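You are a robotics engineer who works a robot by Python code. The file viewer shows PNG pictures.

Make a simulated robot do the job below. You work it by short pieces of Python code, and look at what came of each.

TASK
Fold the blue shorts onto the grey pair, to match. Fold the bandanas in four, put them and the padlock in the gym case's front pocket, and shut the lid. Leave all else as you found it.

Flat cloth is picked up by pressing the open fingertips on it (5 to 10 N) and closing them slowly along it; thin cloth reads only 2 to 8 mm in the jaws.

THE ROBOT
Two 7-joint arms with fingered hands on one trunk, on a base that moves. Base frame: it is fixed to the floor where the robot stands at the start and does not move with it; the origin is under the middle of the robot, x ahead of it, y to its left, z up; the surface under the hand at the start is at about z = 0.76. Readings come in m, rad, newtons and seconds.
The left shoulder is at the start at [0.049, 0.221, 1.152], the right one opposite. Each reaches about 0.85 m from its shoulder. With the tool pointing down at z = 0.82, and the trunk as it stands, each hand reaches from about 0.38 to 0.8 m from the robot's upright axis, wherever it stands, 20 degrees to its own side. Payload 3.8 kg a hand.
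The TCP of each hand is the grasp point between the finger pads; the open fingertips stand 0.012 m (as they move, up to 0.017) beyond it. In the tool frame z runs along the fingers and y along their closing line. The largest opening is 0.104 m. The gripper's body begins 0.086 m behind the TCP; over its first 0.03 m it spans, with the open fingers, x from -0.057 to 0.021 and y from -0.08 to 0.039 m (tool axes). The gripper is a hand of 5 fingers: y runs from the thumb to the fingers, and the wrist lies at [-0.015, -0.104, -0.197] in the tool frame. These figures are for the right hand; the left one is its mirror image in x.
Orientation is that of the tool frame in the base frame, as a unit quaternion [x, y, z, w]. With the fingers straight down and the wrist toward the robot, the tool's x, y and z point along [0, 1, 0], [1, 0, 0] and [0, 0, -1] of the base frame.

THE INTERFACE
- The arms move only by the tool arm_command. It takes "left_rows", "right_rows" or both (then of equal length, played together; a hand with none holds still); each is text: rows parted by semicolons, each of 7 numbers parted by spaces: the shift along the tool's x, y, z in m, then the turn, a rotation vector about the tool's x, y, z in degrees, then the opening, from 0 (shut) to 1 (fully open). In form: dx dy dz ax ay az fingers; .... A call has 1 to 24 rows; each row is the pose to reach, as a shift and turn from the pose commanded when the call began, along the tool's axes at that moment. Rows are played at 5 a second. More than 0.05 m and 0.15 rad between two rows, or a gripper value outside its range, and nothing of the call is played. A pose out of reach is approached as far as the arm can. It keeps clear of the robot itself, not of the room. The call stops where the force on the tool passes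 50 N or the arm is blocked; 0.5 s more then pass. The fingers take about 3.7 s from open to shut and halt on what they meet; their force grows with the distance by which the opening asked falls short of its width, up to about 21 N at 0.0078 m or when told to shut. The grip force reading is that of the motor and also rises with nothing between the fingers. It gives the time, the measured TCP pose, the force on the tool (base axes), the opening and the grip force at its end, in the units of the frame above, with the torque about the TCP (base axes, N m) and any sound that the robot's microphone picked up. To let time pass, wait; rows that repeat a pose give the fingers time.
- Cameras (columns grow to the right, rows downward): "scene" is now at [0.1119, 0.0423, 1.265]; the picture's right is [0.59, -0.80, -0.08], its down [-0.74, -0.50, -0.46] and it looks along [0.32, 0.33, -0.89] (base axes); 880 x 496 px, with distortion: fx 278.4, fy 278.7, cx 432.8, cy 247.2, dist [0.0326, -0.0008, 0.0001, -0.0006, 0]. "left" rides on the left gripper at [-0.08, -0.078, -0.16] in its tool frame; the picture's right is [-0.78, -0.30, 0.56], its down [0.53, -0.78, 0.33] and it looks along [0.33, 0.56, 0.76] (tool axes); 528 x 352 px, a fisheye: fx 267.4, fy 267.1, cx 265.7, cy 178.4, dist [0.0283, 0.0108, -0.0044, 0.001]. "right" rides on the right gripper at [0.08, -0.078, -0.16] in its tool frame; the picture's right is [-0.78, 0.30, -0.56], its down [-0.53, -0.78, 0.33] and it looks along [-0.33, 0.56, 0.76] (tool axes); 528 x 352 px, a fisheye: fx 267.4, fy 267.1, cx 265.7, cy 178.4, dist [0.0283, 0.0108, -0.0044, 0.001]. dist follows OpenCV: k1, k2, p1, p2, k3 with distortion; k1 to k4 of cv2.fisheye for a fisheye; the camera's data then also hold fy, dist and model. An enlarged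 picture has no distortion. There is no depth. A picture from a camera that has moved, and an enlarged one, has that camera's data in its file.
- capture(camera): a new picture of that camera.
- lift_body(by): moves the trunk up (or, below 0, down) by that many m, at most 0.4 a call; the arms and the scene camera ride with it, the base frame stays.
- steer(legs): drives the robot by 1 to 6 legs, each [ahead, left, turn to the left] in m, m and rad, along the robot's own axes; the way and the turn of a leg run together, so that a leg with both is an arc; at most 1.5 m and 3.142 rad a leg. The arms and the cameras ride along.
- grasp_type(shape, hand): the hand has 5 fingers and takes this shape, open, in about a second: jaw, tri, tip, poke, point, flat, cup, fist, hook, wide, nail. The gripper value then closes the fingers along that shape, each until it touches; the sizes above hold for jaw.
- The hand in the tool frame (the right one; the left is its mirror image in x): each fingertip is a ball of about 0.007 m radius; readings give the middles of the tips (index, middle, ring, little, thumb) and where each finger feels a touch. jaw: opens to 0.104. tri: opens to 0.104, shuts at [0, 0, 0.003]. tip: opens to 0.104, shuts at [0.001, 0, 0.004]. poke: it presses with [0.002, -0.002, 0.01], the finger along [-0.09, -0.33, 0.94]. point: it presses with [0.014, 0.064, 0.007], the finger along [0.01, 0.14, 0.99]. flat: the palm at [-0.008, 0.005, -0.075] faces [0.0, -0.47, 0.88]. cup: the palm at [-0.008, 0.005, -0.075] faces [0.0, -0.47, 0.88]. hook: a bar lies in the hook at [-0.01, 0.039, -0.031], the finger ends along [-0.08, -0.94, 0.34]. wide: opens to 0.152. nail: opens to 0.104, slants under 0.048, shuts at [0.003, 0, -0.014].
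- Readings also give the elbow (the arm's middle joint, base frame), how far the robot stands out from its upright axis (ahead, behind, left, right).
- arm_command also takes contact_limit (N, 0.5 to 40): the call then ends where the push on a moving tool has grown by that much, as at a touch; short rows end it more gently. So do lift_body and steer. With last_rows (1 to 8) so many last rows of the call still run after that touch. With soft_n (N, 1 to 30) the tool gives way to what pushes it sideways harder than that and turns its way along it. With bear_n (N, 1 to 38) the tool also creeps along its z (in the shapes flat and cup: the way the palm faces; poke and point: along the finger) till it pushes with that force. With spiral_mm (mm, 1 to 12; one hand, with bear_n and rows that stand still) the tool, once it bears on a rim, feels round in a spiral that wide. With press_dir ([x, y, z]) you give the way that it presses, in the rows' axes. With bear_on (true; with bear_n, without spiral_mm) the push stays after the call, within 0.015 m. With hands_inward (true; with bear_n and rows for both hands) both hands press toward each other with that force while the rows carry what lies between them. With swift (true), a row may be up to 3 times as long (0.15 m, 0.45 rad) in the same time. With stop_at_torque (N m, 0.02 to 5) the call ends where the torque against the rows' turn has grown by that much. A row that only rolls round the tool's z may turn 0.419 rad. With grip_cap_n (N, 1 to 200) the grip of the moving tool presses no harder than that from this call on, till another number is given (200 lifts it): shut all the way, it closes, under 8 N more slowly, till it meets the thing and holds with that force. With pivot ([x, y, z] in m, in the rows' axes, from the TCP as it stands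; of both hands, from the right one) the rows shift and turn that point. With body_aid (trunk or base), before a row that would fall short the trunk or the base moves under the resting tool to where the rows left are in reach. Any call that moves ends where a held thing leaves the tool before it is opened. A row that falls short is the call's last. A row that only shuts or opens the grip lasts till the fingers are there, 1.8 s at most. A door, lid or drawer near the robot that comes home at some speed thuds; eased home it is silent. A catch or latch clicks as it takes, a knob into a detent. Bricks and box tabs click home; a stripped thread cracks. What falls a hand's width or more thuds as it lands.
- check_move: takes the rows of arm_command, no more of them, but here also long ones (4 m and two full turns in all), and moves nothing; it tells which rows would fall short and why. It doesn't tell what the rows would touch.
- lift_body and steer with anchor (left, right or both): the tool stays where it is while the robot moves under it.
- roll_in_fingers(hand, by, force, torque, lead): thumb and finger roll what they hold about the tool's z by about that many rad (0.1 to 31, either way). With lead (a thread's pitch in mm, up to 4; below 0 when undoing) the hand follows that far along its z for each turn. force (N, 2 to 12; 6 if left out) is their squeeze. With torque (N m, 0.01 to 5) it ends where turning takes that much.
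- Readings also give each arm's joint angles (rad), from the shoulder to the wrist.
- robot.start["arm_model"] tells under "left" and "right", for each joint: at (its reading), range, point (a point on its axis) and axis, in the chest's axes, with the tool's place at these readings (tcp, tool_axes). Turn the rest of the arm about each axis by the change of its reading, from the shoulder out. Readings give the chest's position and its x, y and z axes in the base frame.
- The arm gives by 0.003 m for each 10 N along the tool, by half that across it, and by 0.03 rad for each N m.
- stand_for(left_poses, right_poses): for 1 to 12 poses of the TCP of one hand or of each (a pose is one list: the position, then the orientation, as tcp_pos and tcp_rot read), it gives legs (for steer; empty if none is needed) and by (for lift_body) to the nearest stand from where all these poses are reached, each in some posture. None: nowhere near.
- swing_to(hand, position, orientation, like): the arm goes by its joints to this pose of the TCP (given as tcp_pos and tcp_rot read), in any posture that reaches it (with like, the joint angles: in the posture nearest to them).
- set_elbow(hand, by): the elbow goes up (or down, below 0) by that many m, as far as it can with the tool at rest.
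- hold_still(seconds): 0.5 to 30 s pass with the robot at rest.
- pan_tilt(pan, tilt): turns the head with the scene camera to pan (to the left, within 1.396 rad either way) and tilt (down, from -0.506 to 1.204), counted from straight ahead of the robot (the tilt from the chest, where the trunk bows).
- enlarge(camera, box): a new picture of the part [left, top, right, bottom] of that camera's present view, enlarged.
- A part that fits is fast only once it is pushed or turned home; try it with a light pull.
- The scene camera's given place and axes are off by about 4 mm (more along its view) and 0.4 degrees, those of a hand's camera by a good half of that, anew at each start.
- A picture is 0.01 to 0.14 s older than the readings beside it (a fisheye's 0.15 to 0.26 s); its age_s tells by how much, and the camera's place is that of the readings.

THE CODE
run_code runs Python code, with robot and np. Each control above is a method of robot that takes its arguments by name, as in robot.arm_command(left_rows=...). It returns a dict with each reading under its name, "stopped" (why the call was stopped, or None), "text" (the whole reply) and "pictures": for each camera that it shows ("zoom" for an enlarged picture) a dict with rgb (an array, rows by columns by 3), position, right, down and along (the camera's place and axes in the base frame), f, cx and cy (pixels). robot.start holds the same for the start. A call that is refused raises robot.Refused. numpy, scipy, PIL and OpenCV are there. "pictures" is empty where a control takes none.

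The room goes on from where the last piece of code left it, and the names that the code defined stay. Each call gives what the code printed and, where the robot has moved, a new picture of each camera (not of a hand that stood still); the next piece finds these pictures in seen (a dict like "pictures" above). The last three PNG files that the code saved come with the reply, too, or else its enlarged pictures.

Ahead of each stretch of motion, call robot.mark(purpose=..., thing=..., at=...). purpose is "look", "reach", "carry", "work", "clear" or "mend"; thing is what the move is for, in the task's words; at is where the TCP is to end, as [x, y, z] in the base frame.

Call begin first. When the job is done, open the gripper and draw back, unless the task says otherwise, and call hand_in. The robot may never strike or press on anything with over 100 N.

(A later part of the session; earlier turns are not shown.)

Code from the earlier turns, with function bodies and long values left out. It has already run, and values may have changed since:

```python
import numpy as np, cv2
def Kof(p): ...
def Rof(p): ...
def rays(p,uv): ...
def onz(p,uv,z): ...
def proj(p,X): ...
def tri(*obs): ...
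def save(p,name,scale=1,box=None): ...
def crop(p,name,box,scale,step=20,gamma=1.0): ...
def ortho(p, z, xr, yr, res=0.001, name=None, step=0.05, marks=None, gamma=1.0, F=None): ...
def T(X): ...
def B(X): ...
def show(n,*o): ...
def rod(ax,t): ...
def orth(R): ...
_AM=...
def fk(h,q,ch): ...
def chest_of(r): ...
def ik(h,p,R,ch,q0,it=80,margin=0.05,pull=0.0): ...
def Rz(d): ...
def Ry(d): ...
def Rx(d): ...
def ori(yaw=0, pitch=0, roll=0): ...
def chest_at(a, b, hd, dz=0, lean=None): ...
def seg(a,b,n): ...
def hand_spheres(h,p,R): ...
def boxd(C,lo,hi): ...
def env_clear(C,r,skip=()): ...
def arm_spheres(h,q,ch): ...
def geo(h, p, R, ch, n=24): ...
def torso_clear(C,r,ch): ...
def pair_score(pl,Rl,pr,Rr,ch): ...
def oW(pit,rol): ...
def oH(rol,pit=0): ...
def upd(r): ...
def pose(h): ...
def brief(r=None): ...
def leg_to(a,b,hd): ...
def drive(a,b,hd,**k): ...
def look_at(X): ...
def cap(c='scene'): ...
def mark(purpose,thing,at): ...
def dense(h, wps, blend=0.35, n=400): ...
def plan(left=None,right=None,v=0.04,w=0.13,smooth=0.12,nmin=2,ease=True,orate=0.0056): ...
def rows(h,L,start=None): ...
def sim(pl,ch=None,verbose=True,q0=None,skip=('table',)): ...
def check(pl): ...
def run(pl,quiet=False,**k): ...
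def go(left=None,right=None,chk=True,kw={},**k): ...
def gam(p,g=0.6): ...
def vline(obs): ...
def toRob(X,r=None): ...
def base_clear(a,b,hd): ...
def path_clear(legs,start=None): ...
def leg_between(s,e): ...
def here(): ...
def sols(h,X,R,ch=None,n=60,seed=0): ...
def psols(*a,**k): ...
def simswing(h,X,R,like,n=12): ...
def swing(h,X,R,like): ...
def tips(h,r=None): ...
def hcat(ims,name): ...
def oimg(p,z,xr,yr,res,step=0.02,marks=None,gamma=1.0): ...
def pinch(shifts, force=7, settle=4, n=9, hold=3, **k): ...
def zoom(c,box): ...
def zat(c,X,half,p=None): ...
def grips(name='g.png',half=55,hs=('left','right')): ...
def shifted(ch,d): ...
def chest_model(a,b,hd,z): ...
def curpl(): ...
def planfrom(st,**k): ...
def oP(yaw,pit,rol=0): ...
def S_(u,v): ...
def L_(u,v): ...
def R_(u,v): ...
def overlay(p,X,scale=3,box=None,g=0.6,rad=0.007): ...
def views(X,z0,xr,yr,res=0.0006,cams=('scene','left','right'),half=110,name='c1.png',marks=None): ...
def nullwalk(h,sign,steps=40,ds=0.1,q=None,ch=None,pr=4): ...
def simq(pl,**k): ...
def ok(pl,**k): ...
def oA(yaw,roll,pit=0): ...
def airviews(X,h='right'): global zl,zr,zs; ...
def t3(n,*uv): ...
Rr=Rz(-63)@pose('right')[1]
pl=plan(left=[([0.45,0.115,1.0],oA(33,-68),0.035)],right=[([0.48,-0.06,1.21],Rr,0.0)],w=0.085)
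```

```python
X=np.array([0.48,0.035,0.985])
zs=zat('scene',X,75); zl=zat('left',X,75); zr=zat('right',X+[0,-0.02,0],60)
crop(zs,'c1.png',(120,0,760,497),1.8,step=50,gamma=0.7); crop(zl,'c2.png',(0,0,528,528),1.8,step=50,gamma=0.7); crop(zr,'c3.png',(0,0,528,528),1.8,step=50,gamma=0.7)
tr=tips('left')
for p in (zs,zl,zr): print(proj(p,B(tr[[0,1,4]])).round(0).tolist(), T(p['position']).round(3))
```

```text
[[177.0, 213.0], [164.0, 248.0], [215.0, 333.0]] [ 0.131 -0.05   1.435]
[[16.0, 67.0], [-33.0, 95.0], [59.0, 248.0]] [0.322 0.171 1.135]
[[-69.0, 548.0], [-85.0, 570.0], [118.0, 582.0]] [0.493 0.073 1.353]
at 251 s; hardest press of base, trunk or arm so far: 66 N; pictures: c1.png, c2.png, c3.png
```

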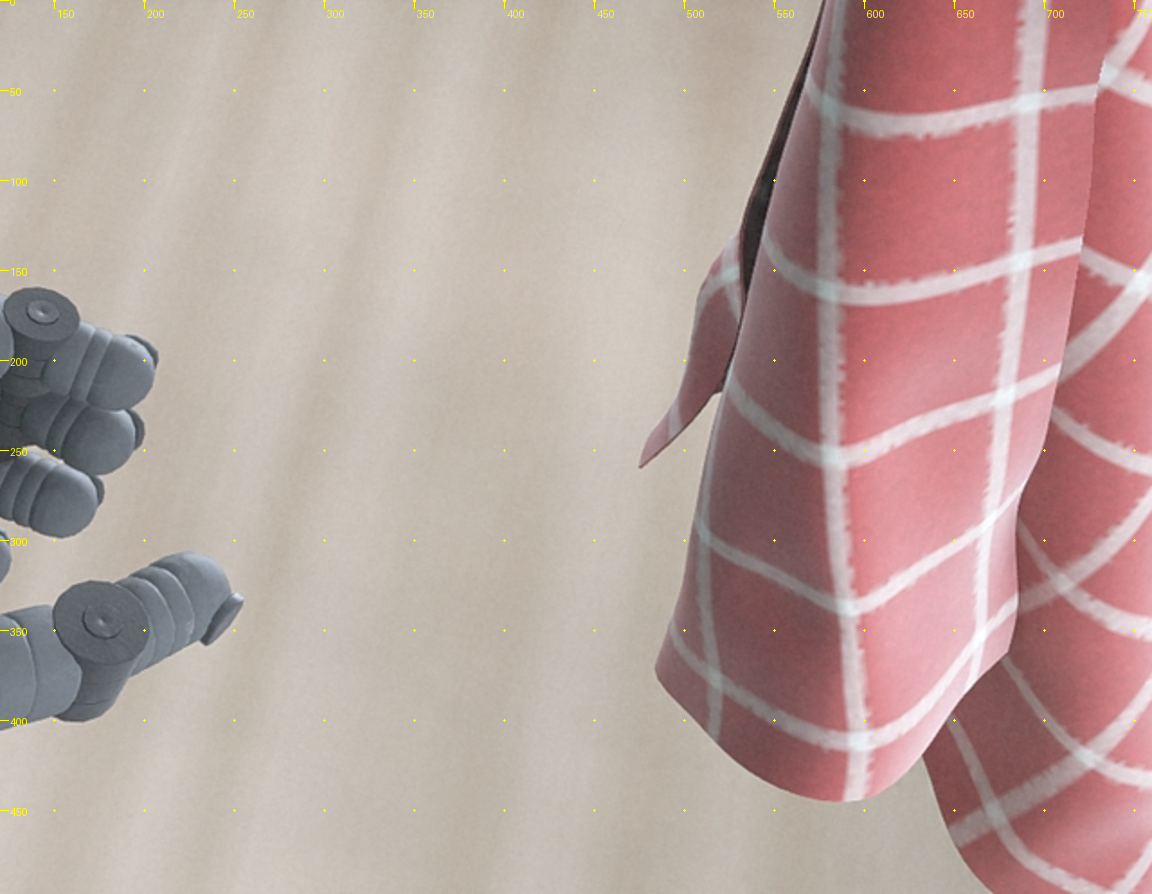

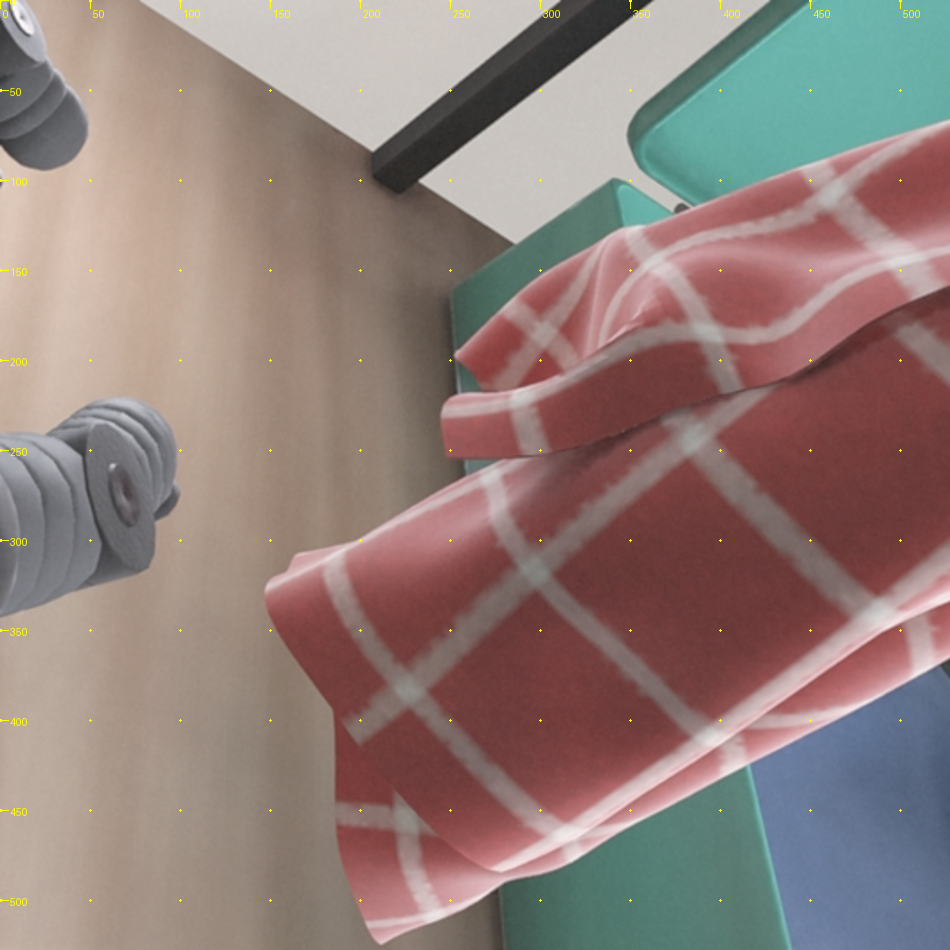

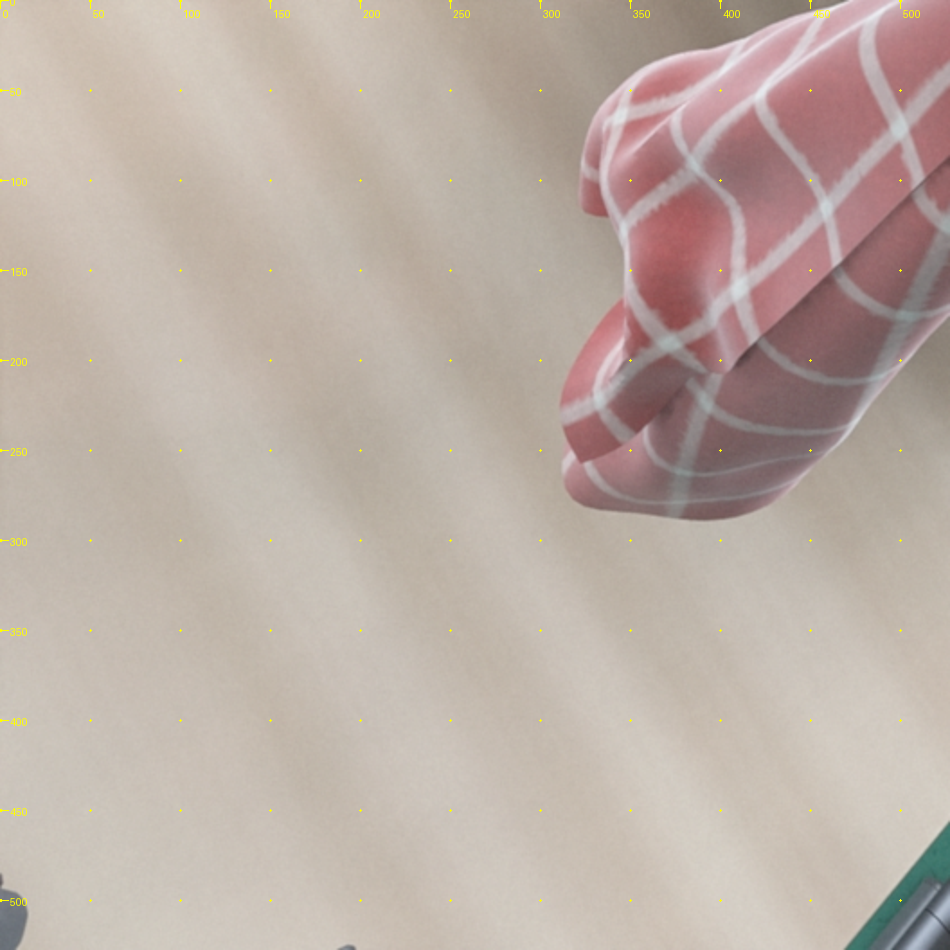

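```python
F={}
F['tip']=t3('tip',(476,259),(247,254),None); t3('tip3',(476,259),(247,254),(323,256))
F['e_up1']=t3('e_up1',(494,239),(298,253),None); t3('e_up1 3',(494,239),(298,253),(350,243))
F['e_up2']=t3('e_up2',(528,177),(405,216),None)
t3('tip lr',None,(247,254),(323,256))
F['x11']=t3('x11 lr',None,(289,225),(333,221)); F['e_low1']=t3('e_low1 lr',None,(246,228),(312,231))
F['x12']=t3('x12 lr',None,(393,188),(372,191)); F['x22']=t3('x22 lr',None,(362,146),(348,123))
F['lobe1']=t3('lobe1',(517,380),(227,383),None); F['lobe2']=t3('lobe2',(510,293),(297,316),None); F['lobe3']=t3('lobe3 lr',None,(384,243),(392,224))
F['lobe_in']=t3('lobe line4 lr',None,(186,312),(326,257))
F['th']=t3('thumb',(226,335),(70,250),None); F['ix']=t3('index',(184,207),(25,72),None)
print(tips('left')[[4,0]])
p,R=pose('left')
for k,v in F.items(): print(k,((B(v)-p)@R).round(4))
```

```text
tip [0.4797 0.0234 0.9817] [0.0012, 0.0012]
tip3 [0.4768 0.0213 0.9843] [0.0026, 0.0038, 0.0052]
e_up1 [0.4772 0.0162 0.9958] [0.0016, 0.0016]
e_up1 3 [0.475  0.014  0.9977] [0.003, 0.0035, 0.0052]
e_up2 [0.4805 0.0045 1.0254] [0.001, 0.001]
tip lr [0.477  0.0193 0.9809] [0.0041, 0.0041]
x11 lr [0.4867 0.0121 0.9921] [0.0035, 0.0035]
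e_low1 lr [0.4882 0.0182 0.9799] [0.0041, 0.0041]
x12 lr [0.4885 0.0022 1.0242] [0.0033, 0.0033]
x22 lr [ 0.5178 -0.0048  1.0125] [0.0037, 0.0037]
lobe1 [0.4543 0.0068 0.952 ] [0.0006, 0.0006]
lobe2 [0.4632 0.0093 0.9862] [0.0014, 0.0014]
lobe3 lr [0.473  0.0007 1.0165] [0.0039, 0.0039]
lobe line4 lr [0.4743 0.0134 0.9446] [0.0046, 0.0046]
thumb [0.4319 0.0955 0.9977] [0.0005, 0.0005]
index [0.4742 0.1205 1.0038] [0.0011, 0.0011]
[[0.4311 0.0986 0.9982]
 [0.4734 0.1231 1.0031]]
tip [-0.0183 -0.0251  0.0927]
e_up1 [-0.0331 -0.0312  0.0917]
e_up2 [-0.0649 -0.0351  0.0912]
x11 [-0.033  -0.0255  0.1011]
e_low1 [-0.0202 -0.0208  0.1017]
x12 [-0.0662 -0.0297  0.0975]
x22 [-0.0638 -0.0088  0.1222]
lobe1 [ 0.0094 -0.0552  0.1042]
lobe2 [-0.0234 -0.0466  0.0937]
lobe3 [-0.0563 -0.0434  0.0938]
lobe_in [ 0.014  -0.0348  0.1118]
th [-0.0004 -0.0259  0.0066]
ix [-0.0073  0.0232  0.0061]
at 251 s; hardest press of base, trunk or arm so far: 66 N; pictures: none, as the robot has not moved
```

```python
X=[0.478,0.035,0.99]
for yaw,rol,sp in [(33,-68,45),(33,-80,45),(33,-90,45),(45,-80,45),(45,-90,45),(45,-90,30),(55,-85,45),(55,-85,60),(45,-100,45),(65,-85,60),(65,-85,45)]:
    R=oA(yaw,rol)@Rz(sp)
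    pl=plan(left=[(X,R,0.035)])
    print(yaw,rol,sp,'z',T(R[:,2]).round(2),'y',T(R[:,1]).round(2),end=' '); q=sim(pl)
```

```text
33 -68 45 z [ 0.5  -0.78 -0.37] y [0.74 0.16 0.66] 9 rows {'left env': (0.134, 'shelf', 7.0), 'left err': (-0.0, 0.0), 'left torso': (0.107, 0.0), 'arms': (0.201, 0.0)} {'left': array([-0.21,  0.64, -0.37,  1.95,  0.32,  0.21,  0.87])}
33 -80 45 z [ 0.54 -0.83 -0.17] y [0.66 0.28 0.7 ] 9 rows {'left env': (0.138, 'shelf', 8.0), 'left err': (-0.0, 0.0), 'left torso': (0.107, 0.0), 'arms': (0.202, 0.0)} {'left': array([-0.18,  0.57, -0.41,  1.79,  0.31,  0.5 ,  0.93])}
33 -90 45 z [ 0.54 -0.84 -0.  ] y [0.59 0.39 0.71] 10 rows {'left env': (0.141, 'shelf', 9.0), 'left err': (-0.0, 0.0), 'left torso': (0.107, 0.0), 'arms': (0.202, 0.0)} {'left': array([-0.13,  0.49, -0.44,  1.64,  0.29,  0.73,  0.99])}
45 -80 45 z [ 0.7  -0.7  -0.17] y [0.59 0.41 0.7 ] 9 rows {'left env': (0.146, 'shelf', 7.0), 'left err': (-0.0, 0.0), 'left torso': (0.071, 8.0), 'arms': (0.201, 0.0)} {'left': array([-0.33,  0.28, -0.26,  1.85,  0.15,  0.42,  0.82])}
45 -90 45 z [ 0.71 -0.71 -0.  ] y [0.5  0.5  0.71] 9 rows {'left env': (0.149, 'shelf', 8.0), 'left err': (-0.0001, 8.0), 'left torso': (0.067, 7.0), 'arms': (0.202, 0.0)} {'left': array([-0.27,  0.24, -0.29,  1.69,  0.18,  0.67,  0.86])}
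45 -90 30 z [ 0.71 -0.71 -0.  ] y [0.61 0.61 0.5 ] 7 rows {'left env': (0.153, 'shelf', 5.0), 'left err': (-0.0001, 0.0), 'left torso': (0.046, 6.0), 'arms': (0.202, 0.0)} {'left': array([-0.34,  0.18, -0.26,  1.8 ,  0.26,  0.48,  0.95])}
55 -85 45 z [ 0.82 -0.57 -0.09] y [0.46 0.54 0.7 ] 9 rows {'left env': (0.154, 'shelf', 7.0), 'left err': (-0.0, 0.0), 'left torso': (0.017, 8.0), 'arms': (0.201, 0.0)} {'left': array([-0.38,  0.01, -0.18,  1.79,  0.03,  0.54,  0.76])}
55 -85 60 z [ 0.82 -0.57 -0.09] y [0.35 0.37 0.86] 11 rows {'left env': (0.151, 'shelf', 9.0), 'left err': (-0.0, 0.0), 'left torso': (0.044, 9.0), 'arms': (0.201, 0.0)} {'left': array([-0.32,  0.11, -0.2 ,  1.72, -0.02,  0.67,  0.66])}
45 -100 45 z [ 0.7  -0.7   0.17] y [0.41 0.59 0.7 ] 10 rows {'left env': (0.152, 'shelf', 8.0), 'left err': (-0.0001, 9.0), 'left torso': (0.059, 9.0), 'arms': (0.202, 0.0)} {'left': array([-0.18,  0.19, -0.32,  1.52,  0.2 ,  0.91,  0.91])}
65 -85 60 z [ 0.9  -0.42 -0.09] y [0.28 0.42 0.86] 11 rows {'left env': (0.157, 'shelf', 9.0), 'left err': (-0.0, 0.0), 'left torso': (-0.006, 10.0), 'arms': (0.201, 0.0)} {'left': array([-0.37, -0.12, -0.12,  1.73, -0.14,  0.69,  0.57])}
65 -85 45 z [ 0.9  -0.42 -0.09] y [0.35 0.61 0.7 ] 10 rows {'left env': (0.16, 'shelf', 7.0), 'left err': (-0.0, 0.0), 'left torso': (-0.039, 9.0), 'arms': (0.201, 0.0)} {'left': array([-0.42, -0.24, -0.11,  1.78, -0.1 ,  0.59,  0.68])}
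at 251 s; hardest press of base, trunk or arm so far: 66 N; pictures: none, as the robot has not moved
```

```python
RL=oA(43,-96)@Rz(45)
def tcp_for_thumb(Xth,R,o): return np.array(Xth)-T(R@np.array([0,-(o/2+0.0075),0.004]))
p,R=pose('left'); print(((B(tips('left'))-p)@R).round(4))
X1=tcp_for_thumb([0.477,0.040,0.963],RL,0.035); print(X1)
pl=plan(left=[(X1,RL,0.035)],w=0.11)
q=sim(pl)
# simulate the later way back too
full=plan(left=[(X1,RL,0.035),(X1+[0.008,-0.022,0.022],RL,0.035),([0.47,0.10,1.04],oA(25,-65)@Rz(20),0.0),([0.42,0.165,1.08],oP(-5,0),0.0)])
sim(full)
if check(pl):
    mark('reach','red bandana',X1); run(pl)
    X=np.array([0.48,0.03,0.985])
    zs=zat('scene',X,60); zl=zat('left',X,60); zr=zat('right',X+[0,-0.01,0],50)
    crop(zs,'c1.png',(120,0,760,497),1.8,step=50,gamma=0.7); crop(zl,'c2.png',(0,0,528,528),1.8,step=50,gamma=0.7); crop(zr,'c3.png',(0,0,528,528),1.8,step=50,gamma=0.7)
    tr=tips('left'); print(tr)
    for p in (zs,zl,zr): print(proj(p,B(tr[[0,1,4]])).round(0).tolist(), T(p['position']).round(3))
```

```text
[[-0.0056  0.024   0.004 ]
 [ 0.011   0.0246  0.0035]
 [ 0.0274  0.0251 -0.0003]
 [ 0.042   0.0269 -0.0116]
 [ 0.0003 -0.0248  0.0036]]
[0.486  0.0563 0.9802]
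11 rows {'left env': (0.148, 'shelf', 9.0), 'left err': (-0.0, 0.0), 'left torso': (0.078, 10.0), 'arms': (0.202, 0.0)} {'left': array([-0.17,  0.29, -0.33,  1.52,  0.23,  0.85,  0.94])}
26 rows {'left env': (0.126, 'shelf', 12.0), 'left err': (-0.0001, 13.0), 'left torso': (0.078, 8.0), 'arms': (0.075, 25.0)} {'left': array([-0.44,  1.87,  0.37,  2.45,  1.05, -0.96,  1.18])}
check: every row is in reach
t 253.3 stopped: None
  left T [0.486  0.0567 0.9812] z [ 0.68 -0.73  0.11] y [0.46 0.54 0.7 ] F [0.4 1.2 0.7] open 0.0357 grip 0.0 elbow [0.02 0.24 1.01] q [-0.17  0.3  -0.33  1.53  0.24  0.86  0.94]
  right T [ 0.4796 -0.0597  1.2103] z [ 0.09 -0.16 -0.98] y [ 0.52 -0.83  0.18] F [ 0.3 -0.3  0.6] open 0.0 grip 20.9 elbow [ 0.3  -0.26  1.44] q [ 2.16  0.03 -1.86  1.53  1.57 -1.96  2.3 ]
  robot T [ 0.034 -0.063] hd -0.4 chest z 1.2905 lean 1.5
  > left joints allow a turn about the tool's z of: [6.283, -1.396]
  > hardest press of base, trunk or arm so far: 66 N
  > stops so far: 2
[[0.4966 0.0643 1.0025]
 [0.506  0.0721 0.9912]
 [0.513  0.0822 0.9796]
 [0.5145 0.0976 0.9694]
 [0.4771 0.0409 0.9639]]
[[324.0, 156.0], [307.0, 155.0], [404.0, 309.0]] [ 0.131 -0.049  1.435]
[[97.0, 87.0], [30.0, 126.0], [156.0, 337.0]] [0.295 0.096 0.965]
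[[136.0, 295.0], [88.0, 290.0], [245.0, 293.0]] [0.493 0.073 1.353]
at 253 s; hardest press of base, trunk or arm so far: 66 N; pictures: scene, left, c1.png, c2.png, c3.png
```

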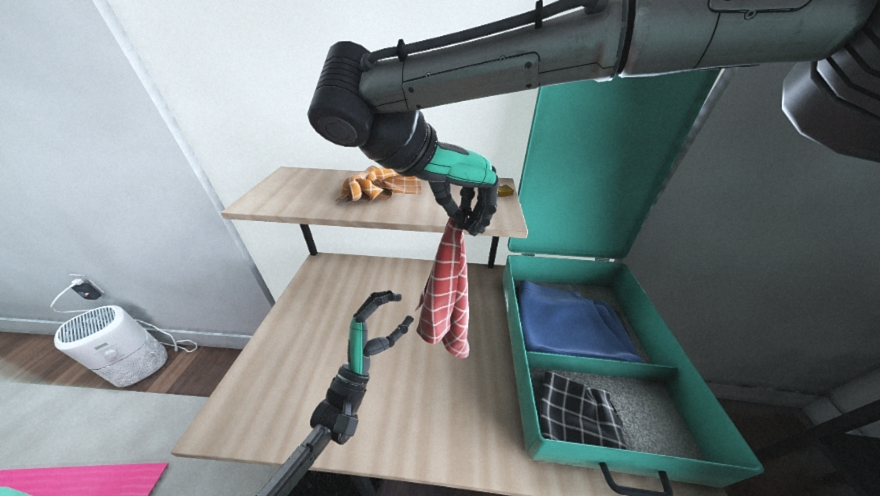

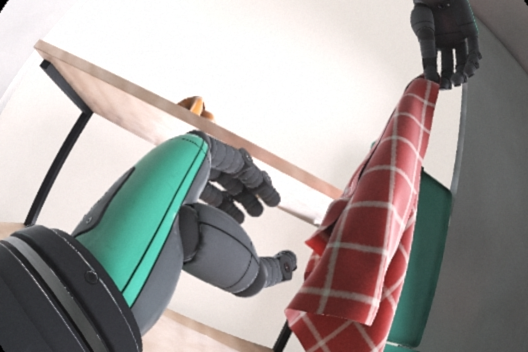

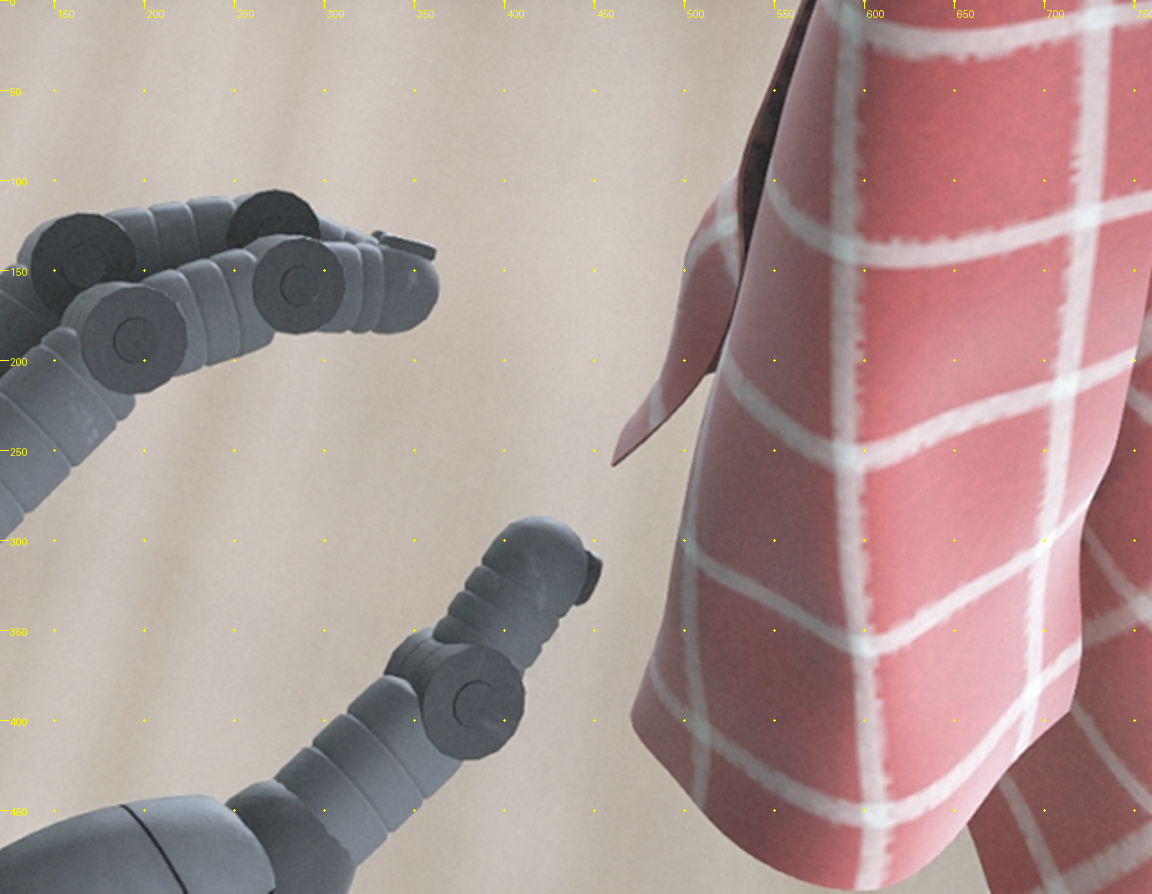

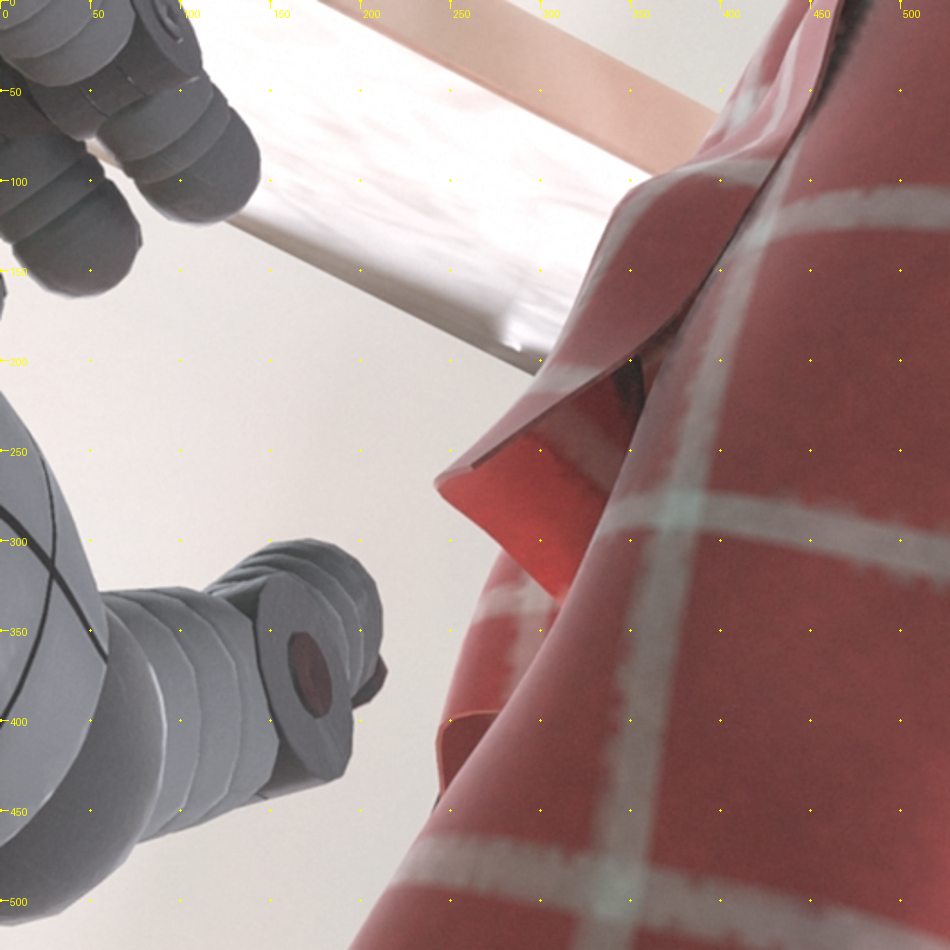

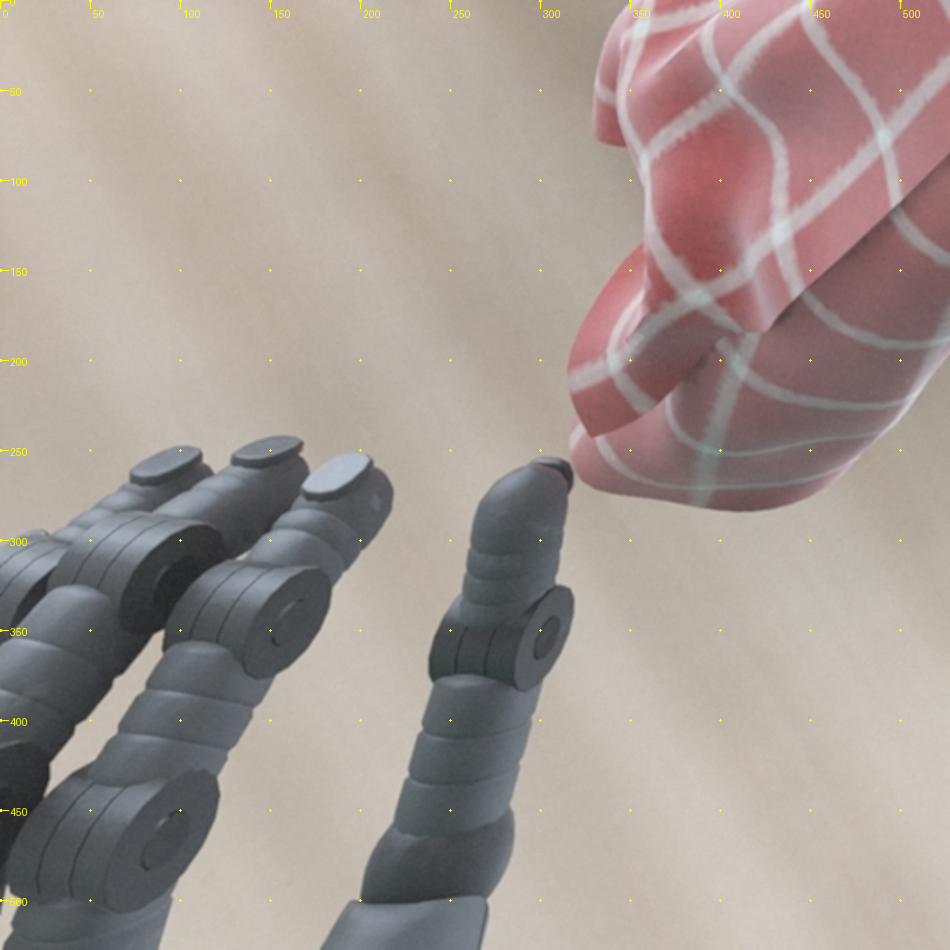

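```python
F={}
F['tip']=t3('tip',(461,257),(243,268),None); a=t3('tip sr',(461,257),None,(331,242))
F['e_up1']=t3('e_up1',(484,234),(322,212),None)
F['e_up2']=t3('e_up2',(529,155),(428,98),None)
F['lobe1']=t3('lobe1',(508,404),(343,497),None); F['lobe2']=t3('lobe2',(503,303),(378,283),None)
F['th']=t3('thumb',(416,315),(172,340),None); b=t3('thumb sr',(416,315),None,(288,288)); F['ix']=t3('index',(338,160),(110,90),None)
print('tip-thumb',F['tip']-F['th'],a-b)
for n,uv in [('x11',(341,203)),('elow',(316,213)),('x12',(387,164)),('lobe4',(333,243)),('lobe1',(391,270))]:
    print(n,T(onz(zr,uv,{'x11':0.993,'elow':0.98,'x12':1.025,'lobe4':0.945,'lobe1':0.952}[n])).round(4))
print('tip',T(onz(zr,(331,242),0.982)).round(4),'th',T(onz(zr,(288,288),0.964)).round(4))
```

```text
tip [0.4842 0.0265 0.9808] [0.0017, 0.0017]
tip sr [0.4744 0.0208 0.9935] [0.0023, 0.0023]
e_up1 [0.4802 0.0184 0.996 ] [0.0009, 0.0009]
e_up2 [0.483  0.0055 1.0259] [0.0004, 0.0004]
lobe1 [0.4569 0.0095 0.9534] [0.0006, 0.0006]
lobe2 [0.4653 0.0112 0.9867] [0.0007, 0.0007]
thumb [0.4754 0.0378 0.9643] [0.0008, 0.0008]
thumb sr [0.4693 0.0336 0.9732] [0.002, 0.002]
index [0.4959 0.0611 1.0027] [0.0009, 0.0009]
tip-thumb [ 0.0088 -0.0112  0.0165] [ 0.0052 -0.0128  0.0203]
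x11 [0.4844 0.0108 0.993 ]
elow [0.4862 0.0161 0.98  ]
x12 [0.4872 0.0006 1.025 ]
lobe4 [0.472  0.0109 0.945 ]
lobe1 [0.4503 0.0008 0.952 ]
tip [0.4747 0.0168 0.982 ] th [0.4694 0.0307 0.964 ]
at 253 s; hardest press of base, trunk or arm so far: 66 N; pictures: none, as the robot has not moved
```

```python
p0=T(pose('left')[0])
pl=plan(left=[(p0+[0.010,-0.015,0.005],RL,0.035),(p0+[0.018,-0.021,0.023],RL,0.035)],v=0.008)
sim(pl)
def z3(X,hs=60,hl=60,hr=50,h='left'):
    global zs,zl,zr
    zs=zat('scene',X,hs); zl=zat('left',X,hl); zr=zat('right',X,hr)
    crop(zs,'c1.png',(120,0,760,497),1.6,step=50,gamma=0.7); crop(zl,'c2.png',(0,0,528,528),1.6,step=50,gamma=0.7); crop(zr,'c3.png',(0,0,528,528),1.6,step=50,gamma=0.7)
    tr=tips(h); print(tr[[0,1,4]])
    for p in (zs,zl,zr): print(proj(p,B(tr[[0,1,4]])).round(0).tolist(), T(p['position']).round(3))
if check(pl):
    mark('reach','red bandana',p0+[0.018,-0.021,0.023]); run(pl,quiet=True)
    z3(np.array([0.49,0.02,0.99]))
```

```text
7 rows {'left env': (0.12, 'shelf', 6.0), 'left err': (-0.0001, 1.0), 'left torso': (0.072, 5.0), 'arms': (0.228, 6.0)} {'left': array([-0.13,  0.26, -0.34,  1.57,  0.23,  0.77,  0.91])}
check: every row is in reach
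[[0.515  0.0435 1.0245]
 [0.5244 0.0512 1.0132]
 [0.4953 0.0201 0.9861]]
[[368.0, 94.0], [349.0, 96.0], [447.0, 248.0]] [ 0.131 -0.05   1.435]
[[182.0, 15.0], [117.0, 53.0], [239.0, 259.0]] [0.314 0.076 0.988]
[[216.0, 191.0], [169.0, 187.0], [312.0, 205.0]] [0.493 0.073 1.353]
at 256 s; hardest press of base, trunk or arm so far: 66 N; pictures: scene, left, c1.png, c2.png, c3.png
```

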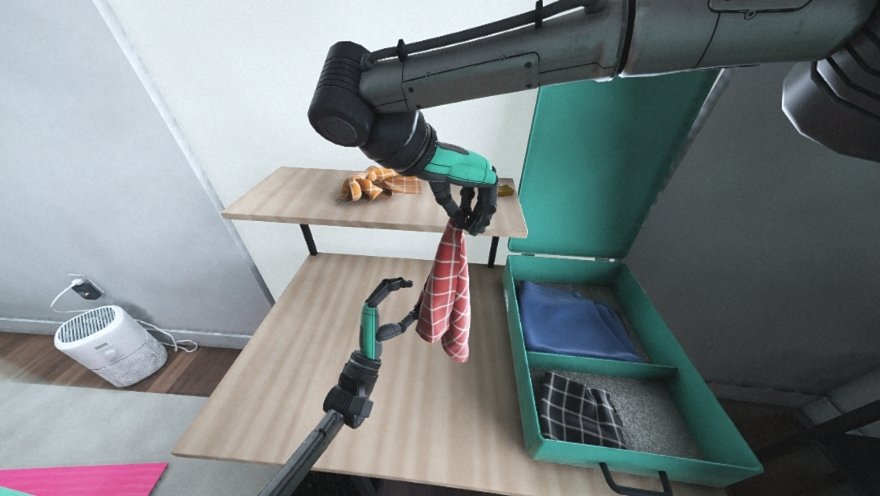

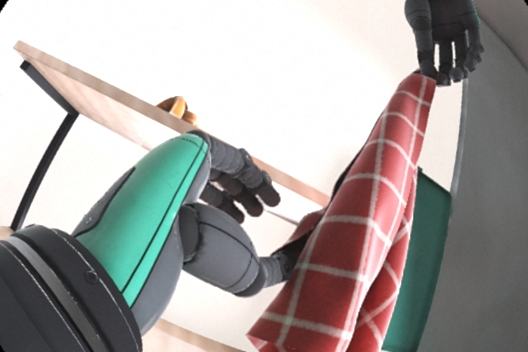

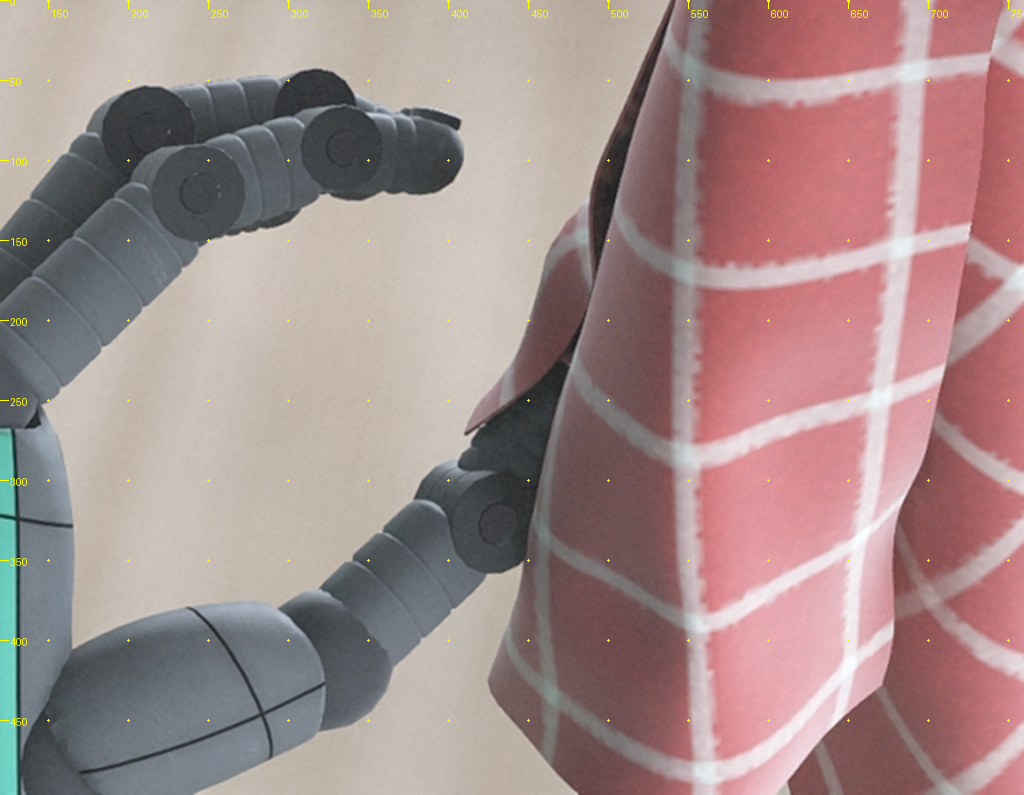

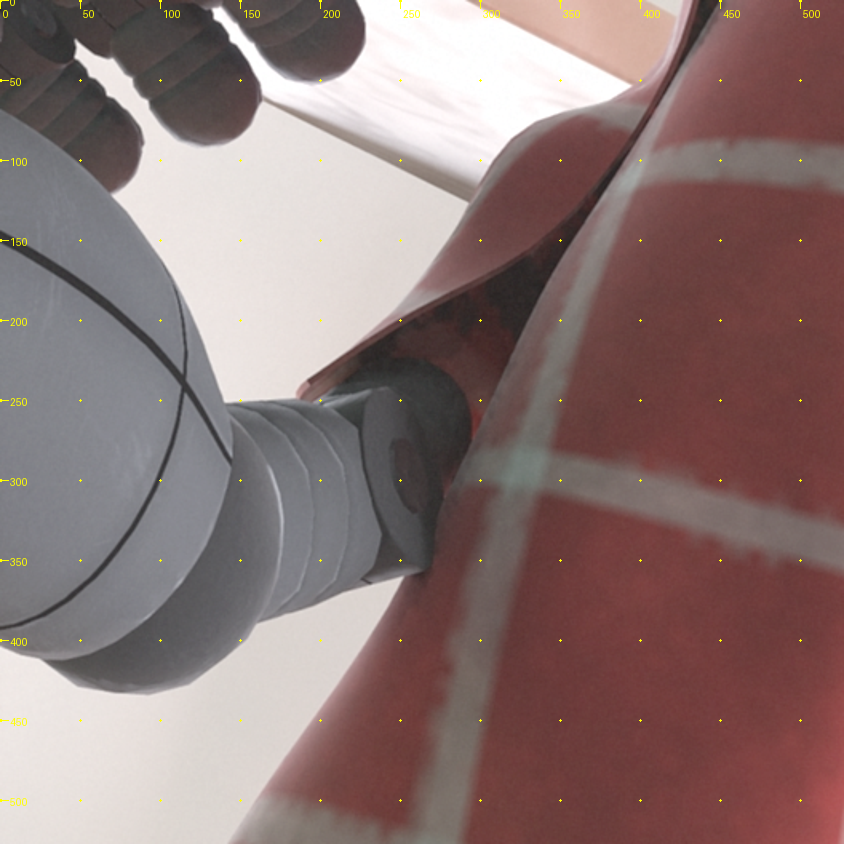

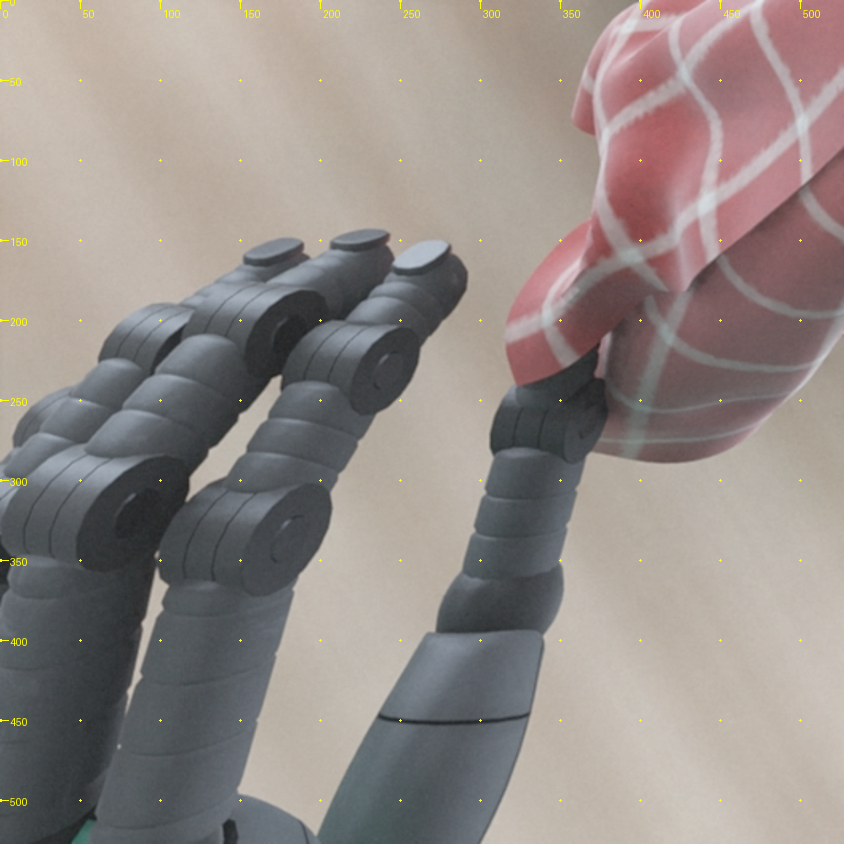

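```python
p0,R=pose('left'); s=B([-0.004,-0.0115,0.002]); n=8
pl={'left':[(p0+s*(i+1)/n,R,0.035*(1-(i+1)/n)) for i in range(n)]+[(p0+s,R,0.0)]*2}
mark('reach','red bandana',T(p0+s)); run(pl)
z3(np.array([0.495,0.025,1.0]))
```

```text
t 258.1 stopped: None
  left T [0.4999 0.0236 1.0058] z [ 0.68 -0.73  0.11] y [0.47 0.54 0.7 ] F [0.5 1.4 0.5] open 0.0 grip 20.5 elbow [0.03 0.22 1.  ] q [-0.14  0.24 -0.35  1.58  0.23  0.76  0.88]
  right T [ 0.4797 -0.0598  1.2102] z [ 0.09 -0.16 -0.98] y [ 0.52 -0.83  0.18] F [ 0.2 -0.4  0.6] open 0.0 grip 21.1 elbow [ 0.3  -0.26  1.44] q [ 2.16  0.03 -1.86  1.53  1.57 -1.96  2.3 ]
  robot T [ 0.034 -0.063] hd -0.4 chest z 1.2905 lean 1.5
  > left joints allow a turn about the tool's z of: [4.363, -0.873]
  > hardest press of base, trunk or arm so far: 66 N
  > stops so far: 2
[[0.5012 0.0202 1.0148]
 [0.5119 0.0255 1.0009]
 [0.4988 0.0141 1.0002]]
[[461.0, 199.0], [449.0, 202.0], [483.0, 243.0]] [ 0.131 -0.05   1.435]
[[317.0, 185.0], [248.0, 243.0], [319.0, 276.0]] [0.309 0.064 0.99 ]
[[333.0, 184.0], [295.0, 174.0], [348.0, 183.0]] [0.493 0.073 1.353]
at 259 s; hardest press of base, trunk or arm so far: 66 N; pictures: scene, left, c1.png, c2.png, c3.png
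```

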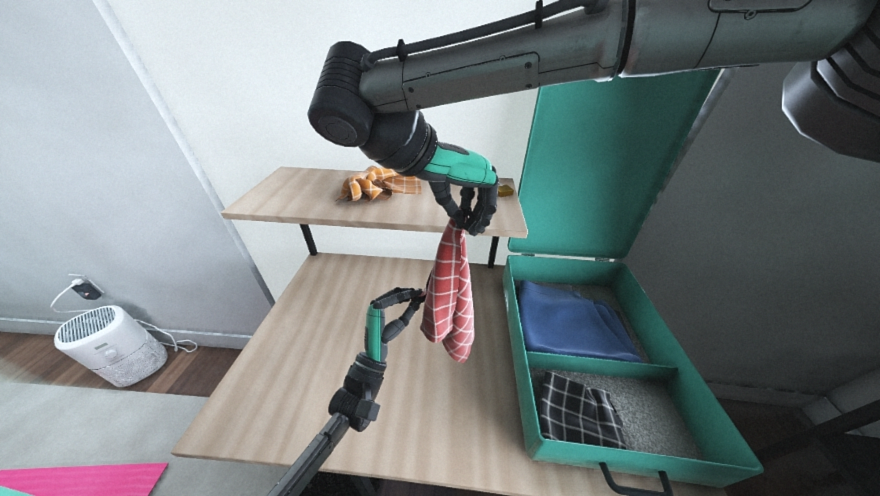

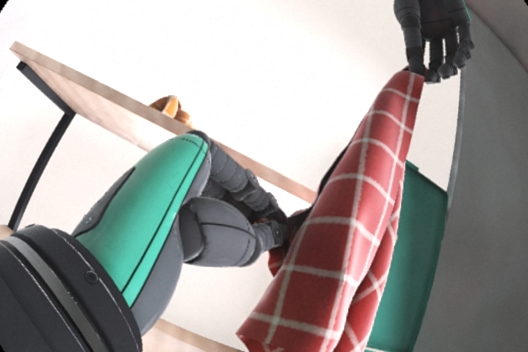

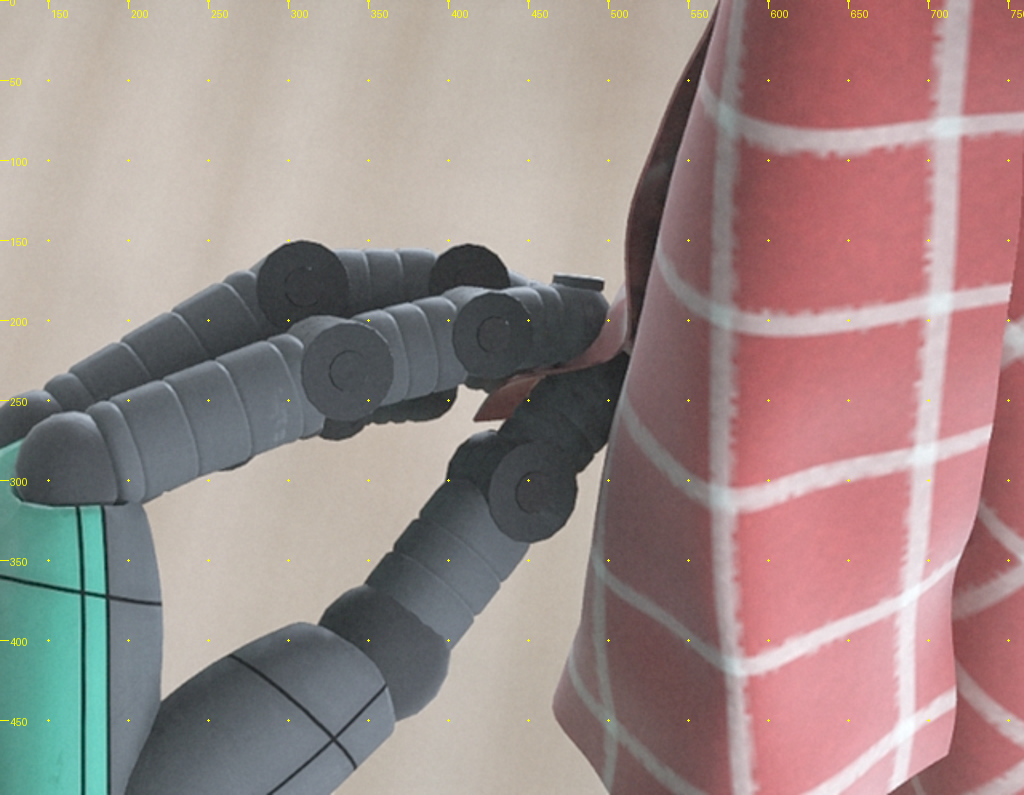

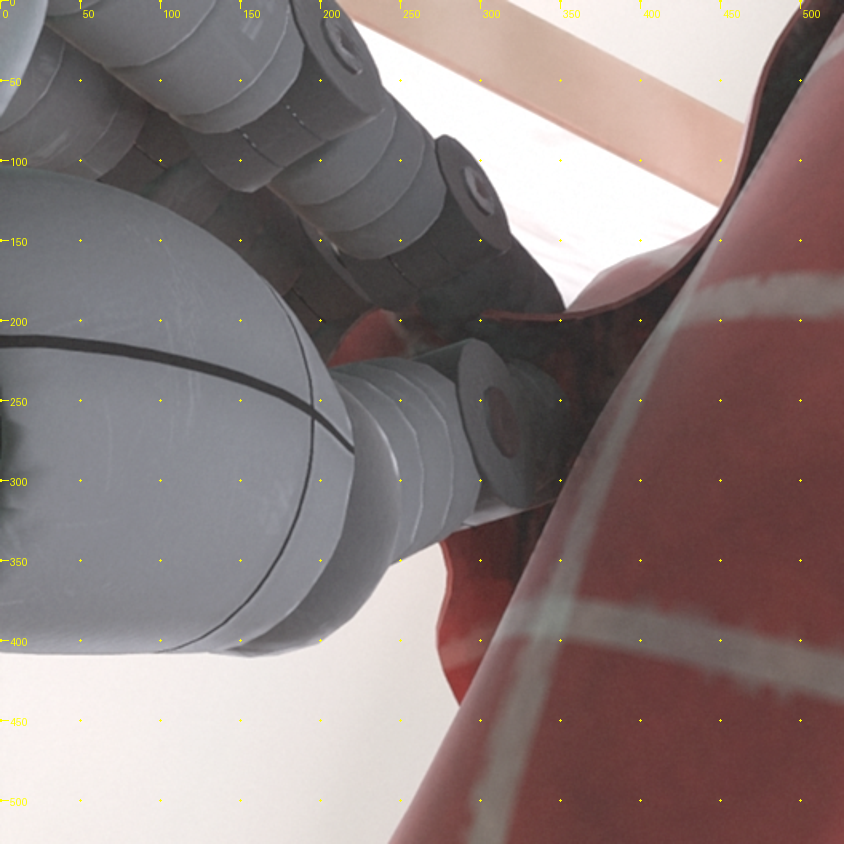

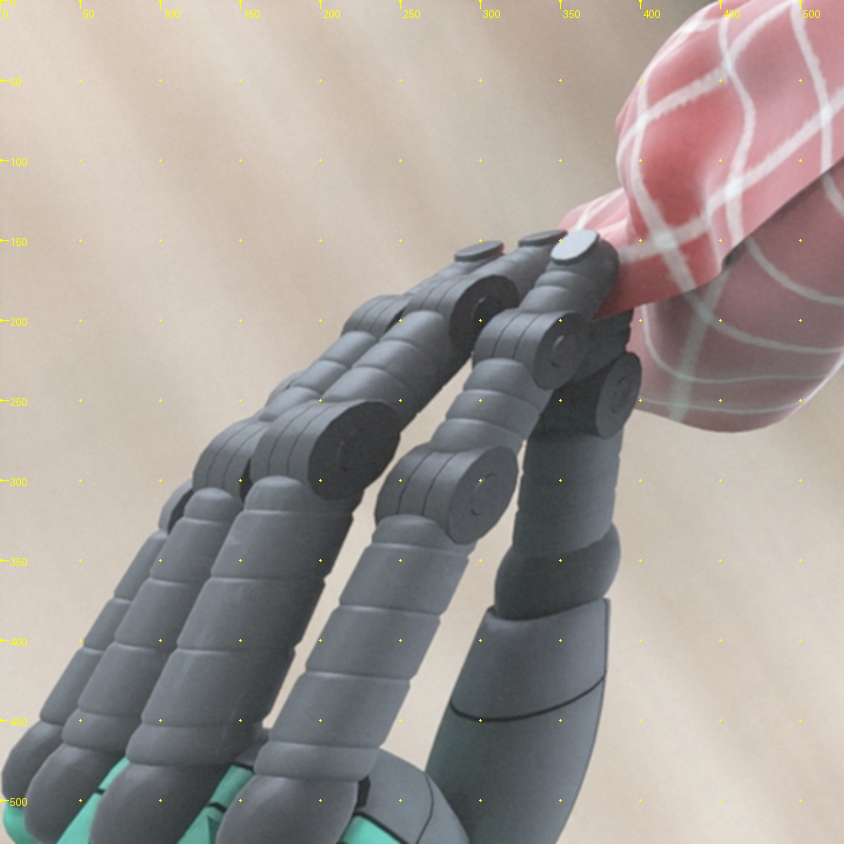

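```python
def spacing(pl): 
    return np.array([np.linalg.norm(a[0]-b[0]) for a,b in zip(pl['left'],pl['right'])]).round(3)
opts={}
for name,(mid,Rm,end,Re) in {
 'a':([0.49,0.085,1.03],oA(25,-65)@Rz(20),[0.45,0.155,1.07],oP(-8,0)),
 'b':([0.49,0.085,1.03],oA(15,-55)@Rz(10),[0.45,0.150,1.06],oP(-8,-5)),
 'c':([0.50,0.085,1.03],oA(30,-55)@Rz(20),[0.48,0.150,1.065],oP(-5,0)),
 'd':([0.49,0.085,1.03],oA(30,-50)@Rz(25),[0.42,0.15,1.06],oP(-5,-10)),
 }.items():
    pl=plan(left=[(mid,Rm,0.0),(end,Re,0.0)],right=[([0.475,-0.085,1.175],oP(-28,8),0.0),([end[0],end[1]-0.25,end[2]],oP(6,0 if name in 'ac' else -5),0.0)],w=0.12)
    print(name,end=' '); sim(pl); print(spacing(pl)); opts[name]=pl
```

```text
a 18 rows {'left env': (0.109, 'shelf', 7.0), 'left err': (-0.0002, 11.0), 'left torso': (0.07, 0.0), 'right env': (0.129, 'shelf', 16.0), 'right err': (-0.0001, 16.0), 'right torso': (0.048, 0.0), 'arms': (0.05, 17.0)} {'left': array([ 0.53,  1.16, -0.52,  2.33,  0.87, -1.37,  0.78]), 'right': array([ 2.03,  0.59, -2.05,  2.19,  1.04, -1.15,  1.65])}
[0.221 0.219 0.217 0.216 0.217 0.219 0.221 0.221 0.22  0.219 0.22  0.223 0.226 0.231 0.238 0.245 0.249 0.25 ]
b 19 rows {'left env': (0.103, 'shelf', 9.0), 'left err': (-0.0002, 7.0), 'left torso': (0.07, 0.0), 'right env': (0.125, 'shelf', 16.0), 'right err': (-0.0002, 1.0), 'right torso': (0.048, 0.0), 'arms': (0.05, 18.0)} {'left': array([ 0.66,  1.13, -0.64,  2.27,  0.94, -1.41,  0.78]), 'right': array([ 1.99,  0.61, -2.04,  2.13,  1.13, -1.12,  1.56])}
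[0.221 0.22  0.218 0.217 0.216 0.217 0.218 0.22  0.222 0.221 0.22  0.219 0.221 0.224 0.23  0.237 0.244 0.249 0.25 ]
c 18 rows {'left env': (0.098, 'shelf', 10.0), 'left err': (-0.0, 0.0), 'left torso': (0.069, 0.0), 'right env': (0.099, 'shelf', 16.0), 'right err': (-0.0002, 16.0), 'right torso': (0.048, 0.0), 'arms': (0.046, 17.0)} {'left': array([ 0.53,  0.95, -0.48,  2.23,  0.75, -1.49,  0.72]), 'right': array([ 2.  ,  0.59, -2.06,  2.09,  1.05, -1.09,  1.58])}
[0.221 0.22  0.218 0.217 0.217 0.218 0.22  0.222 0.222 0.22  0.22  0.221 0.225 0.23  0.237 0.244 0.249 0.25 ]
d 18 rows {'left env': (0.109, 'shelf', 7.0), 'left err': (-0.0001, 12.0), 'left torso': (0.07, 0.0), 'right env': (0.149, 'shelf', 12.0), 'right err': (-0.0002, 16.0), 'right torso': (0.048, 0.0), 'arms': (0.046, 15.0)} {'left': array([ 0.51,  1.04, -0.46,  2.32,  0.93, -1.61,  0.79]), 'right': array([ 2.01,  0.63, -2.04,  2.24,  1.11, -1.16,  1.63])}
[0.221 0.22  0.218 0.217 0.217 0.217 0.219 0.221 0.221 0.22  0.219 0.221 0.224 0.229 0.236 0.244 0.249 0.25 ]
at 259 s; hardest press of base, trunk or arm so far: 66 N; pictures: none, as the robot has not moved
```

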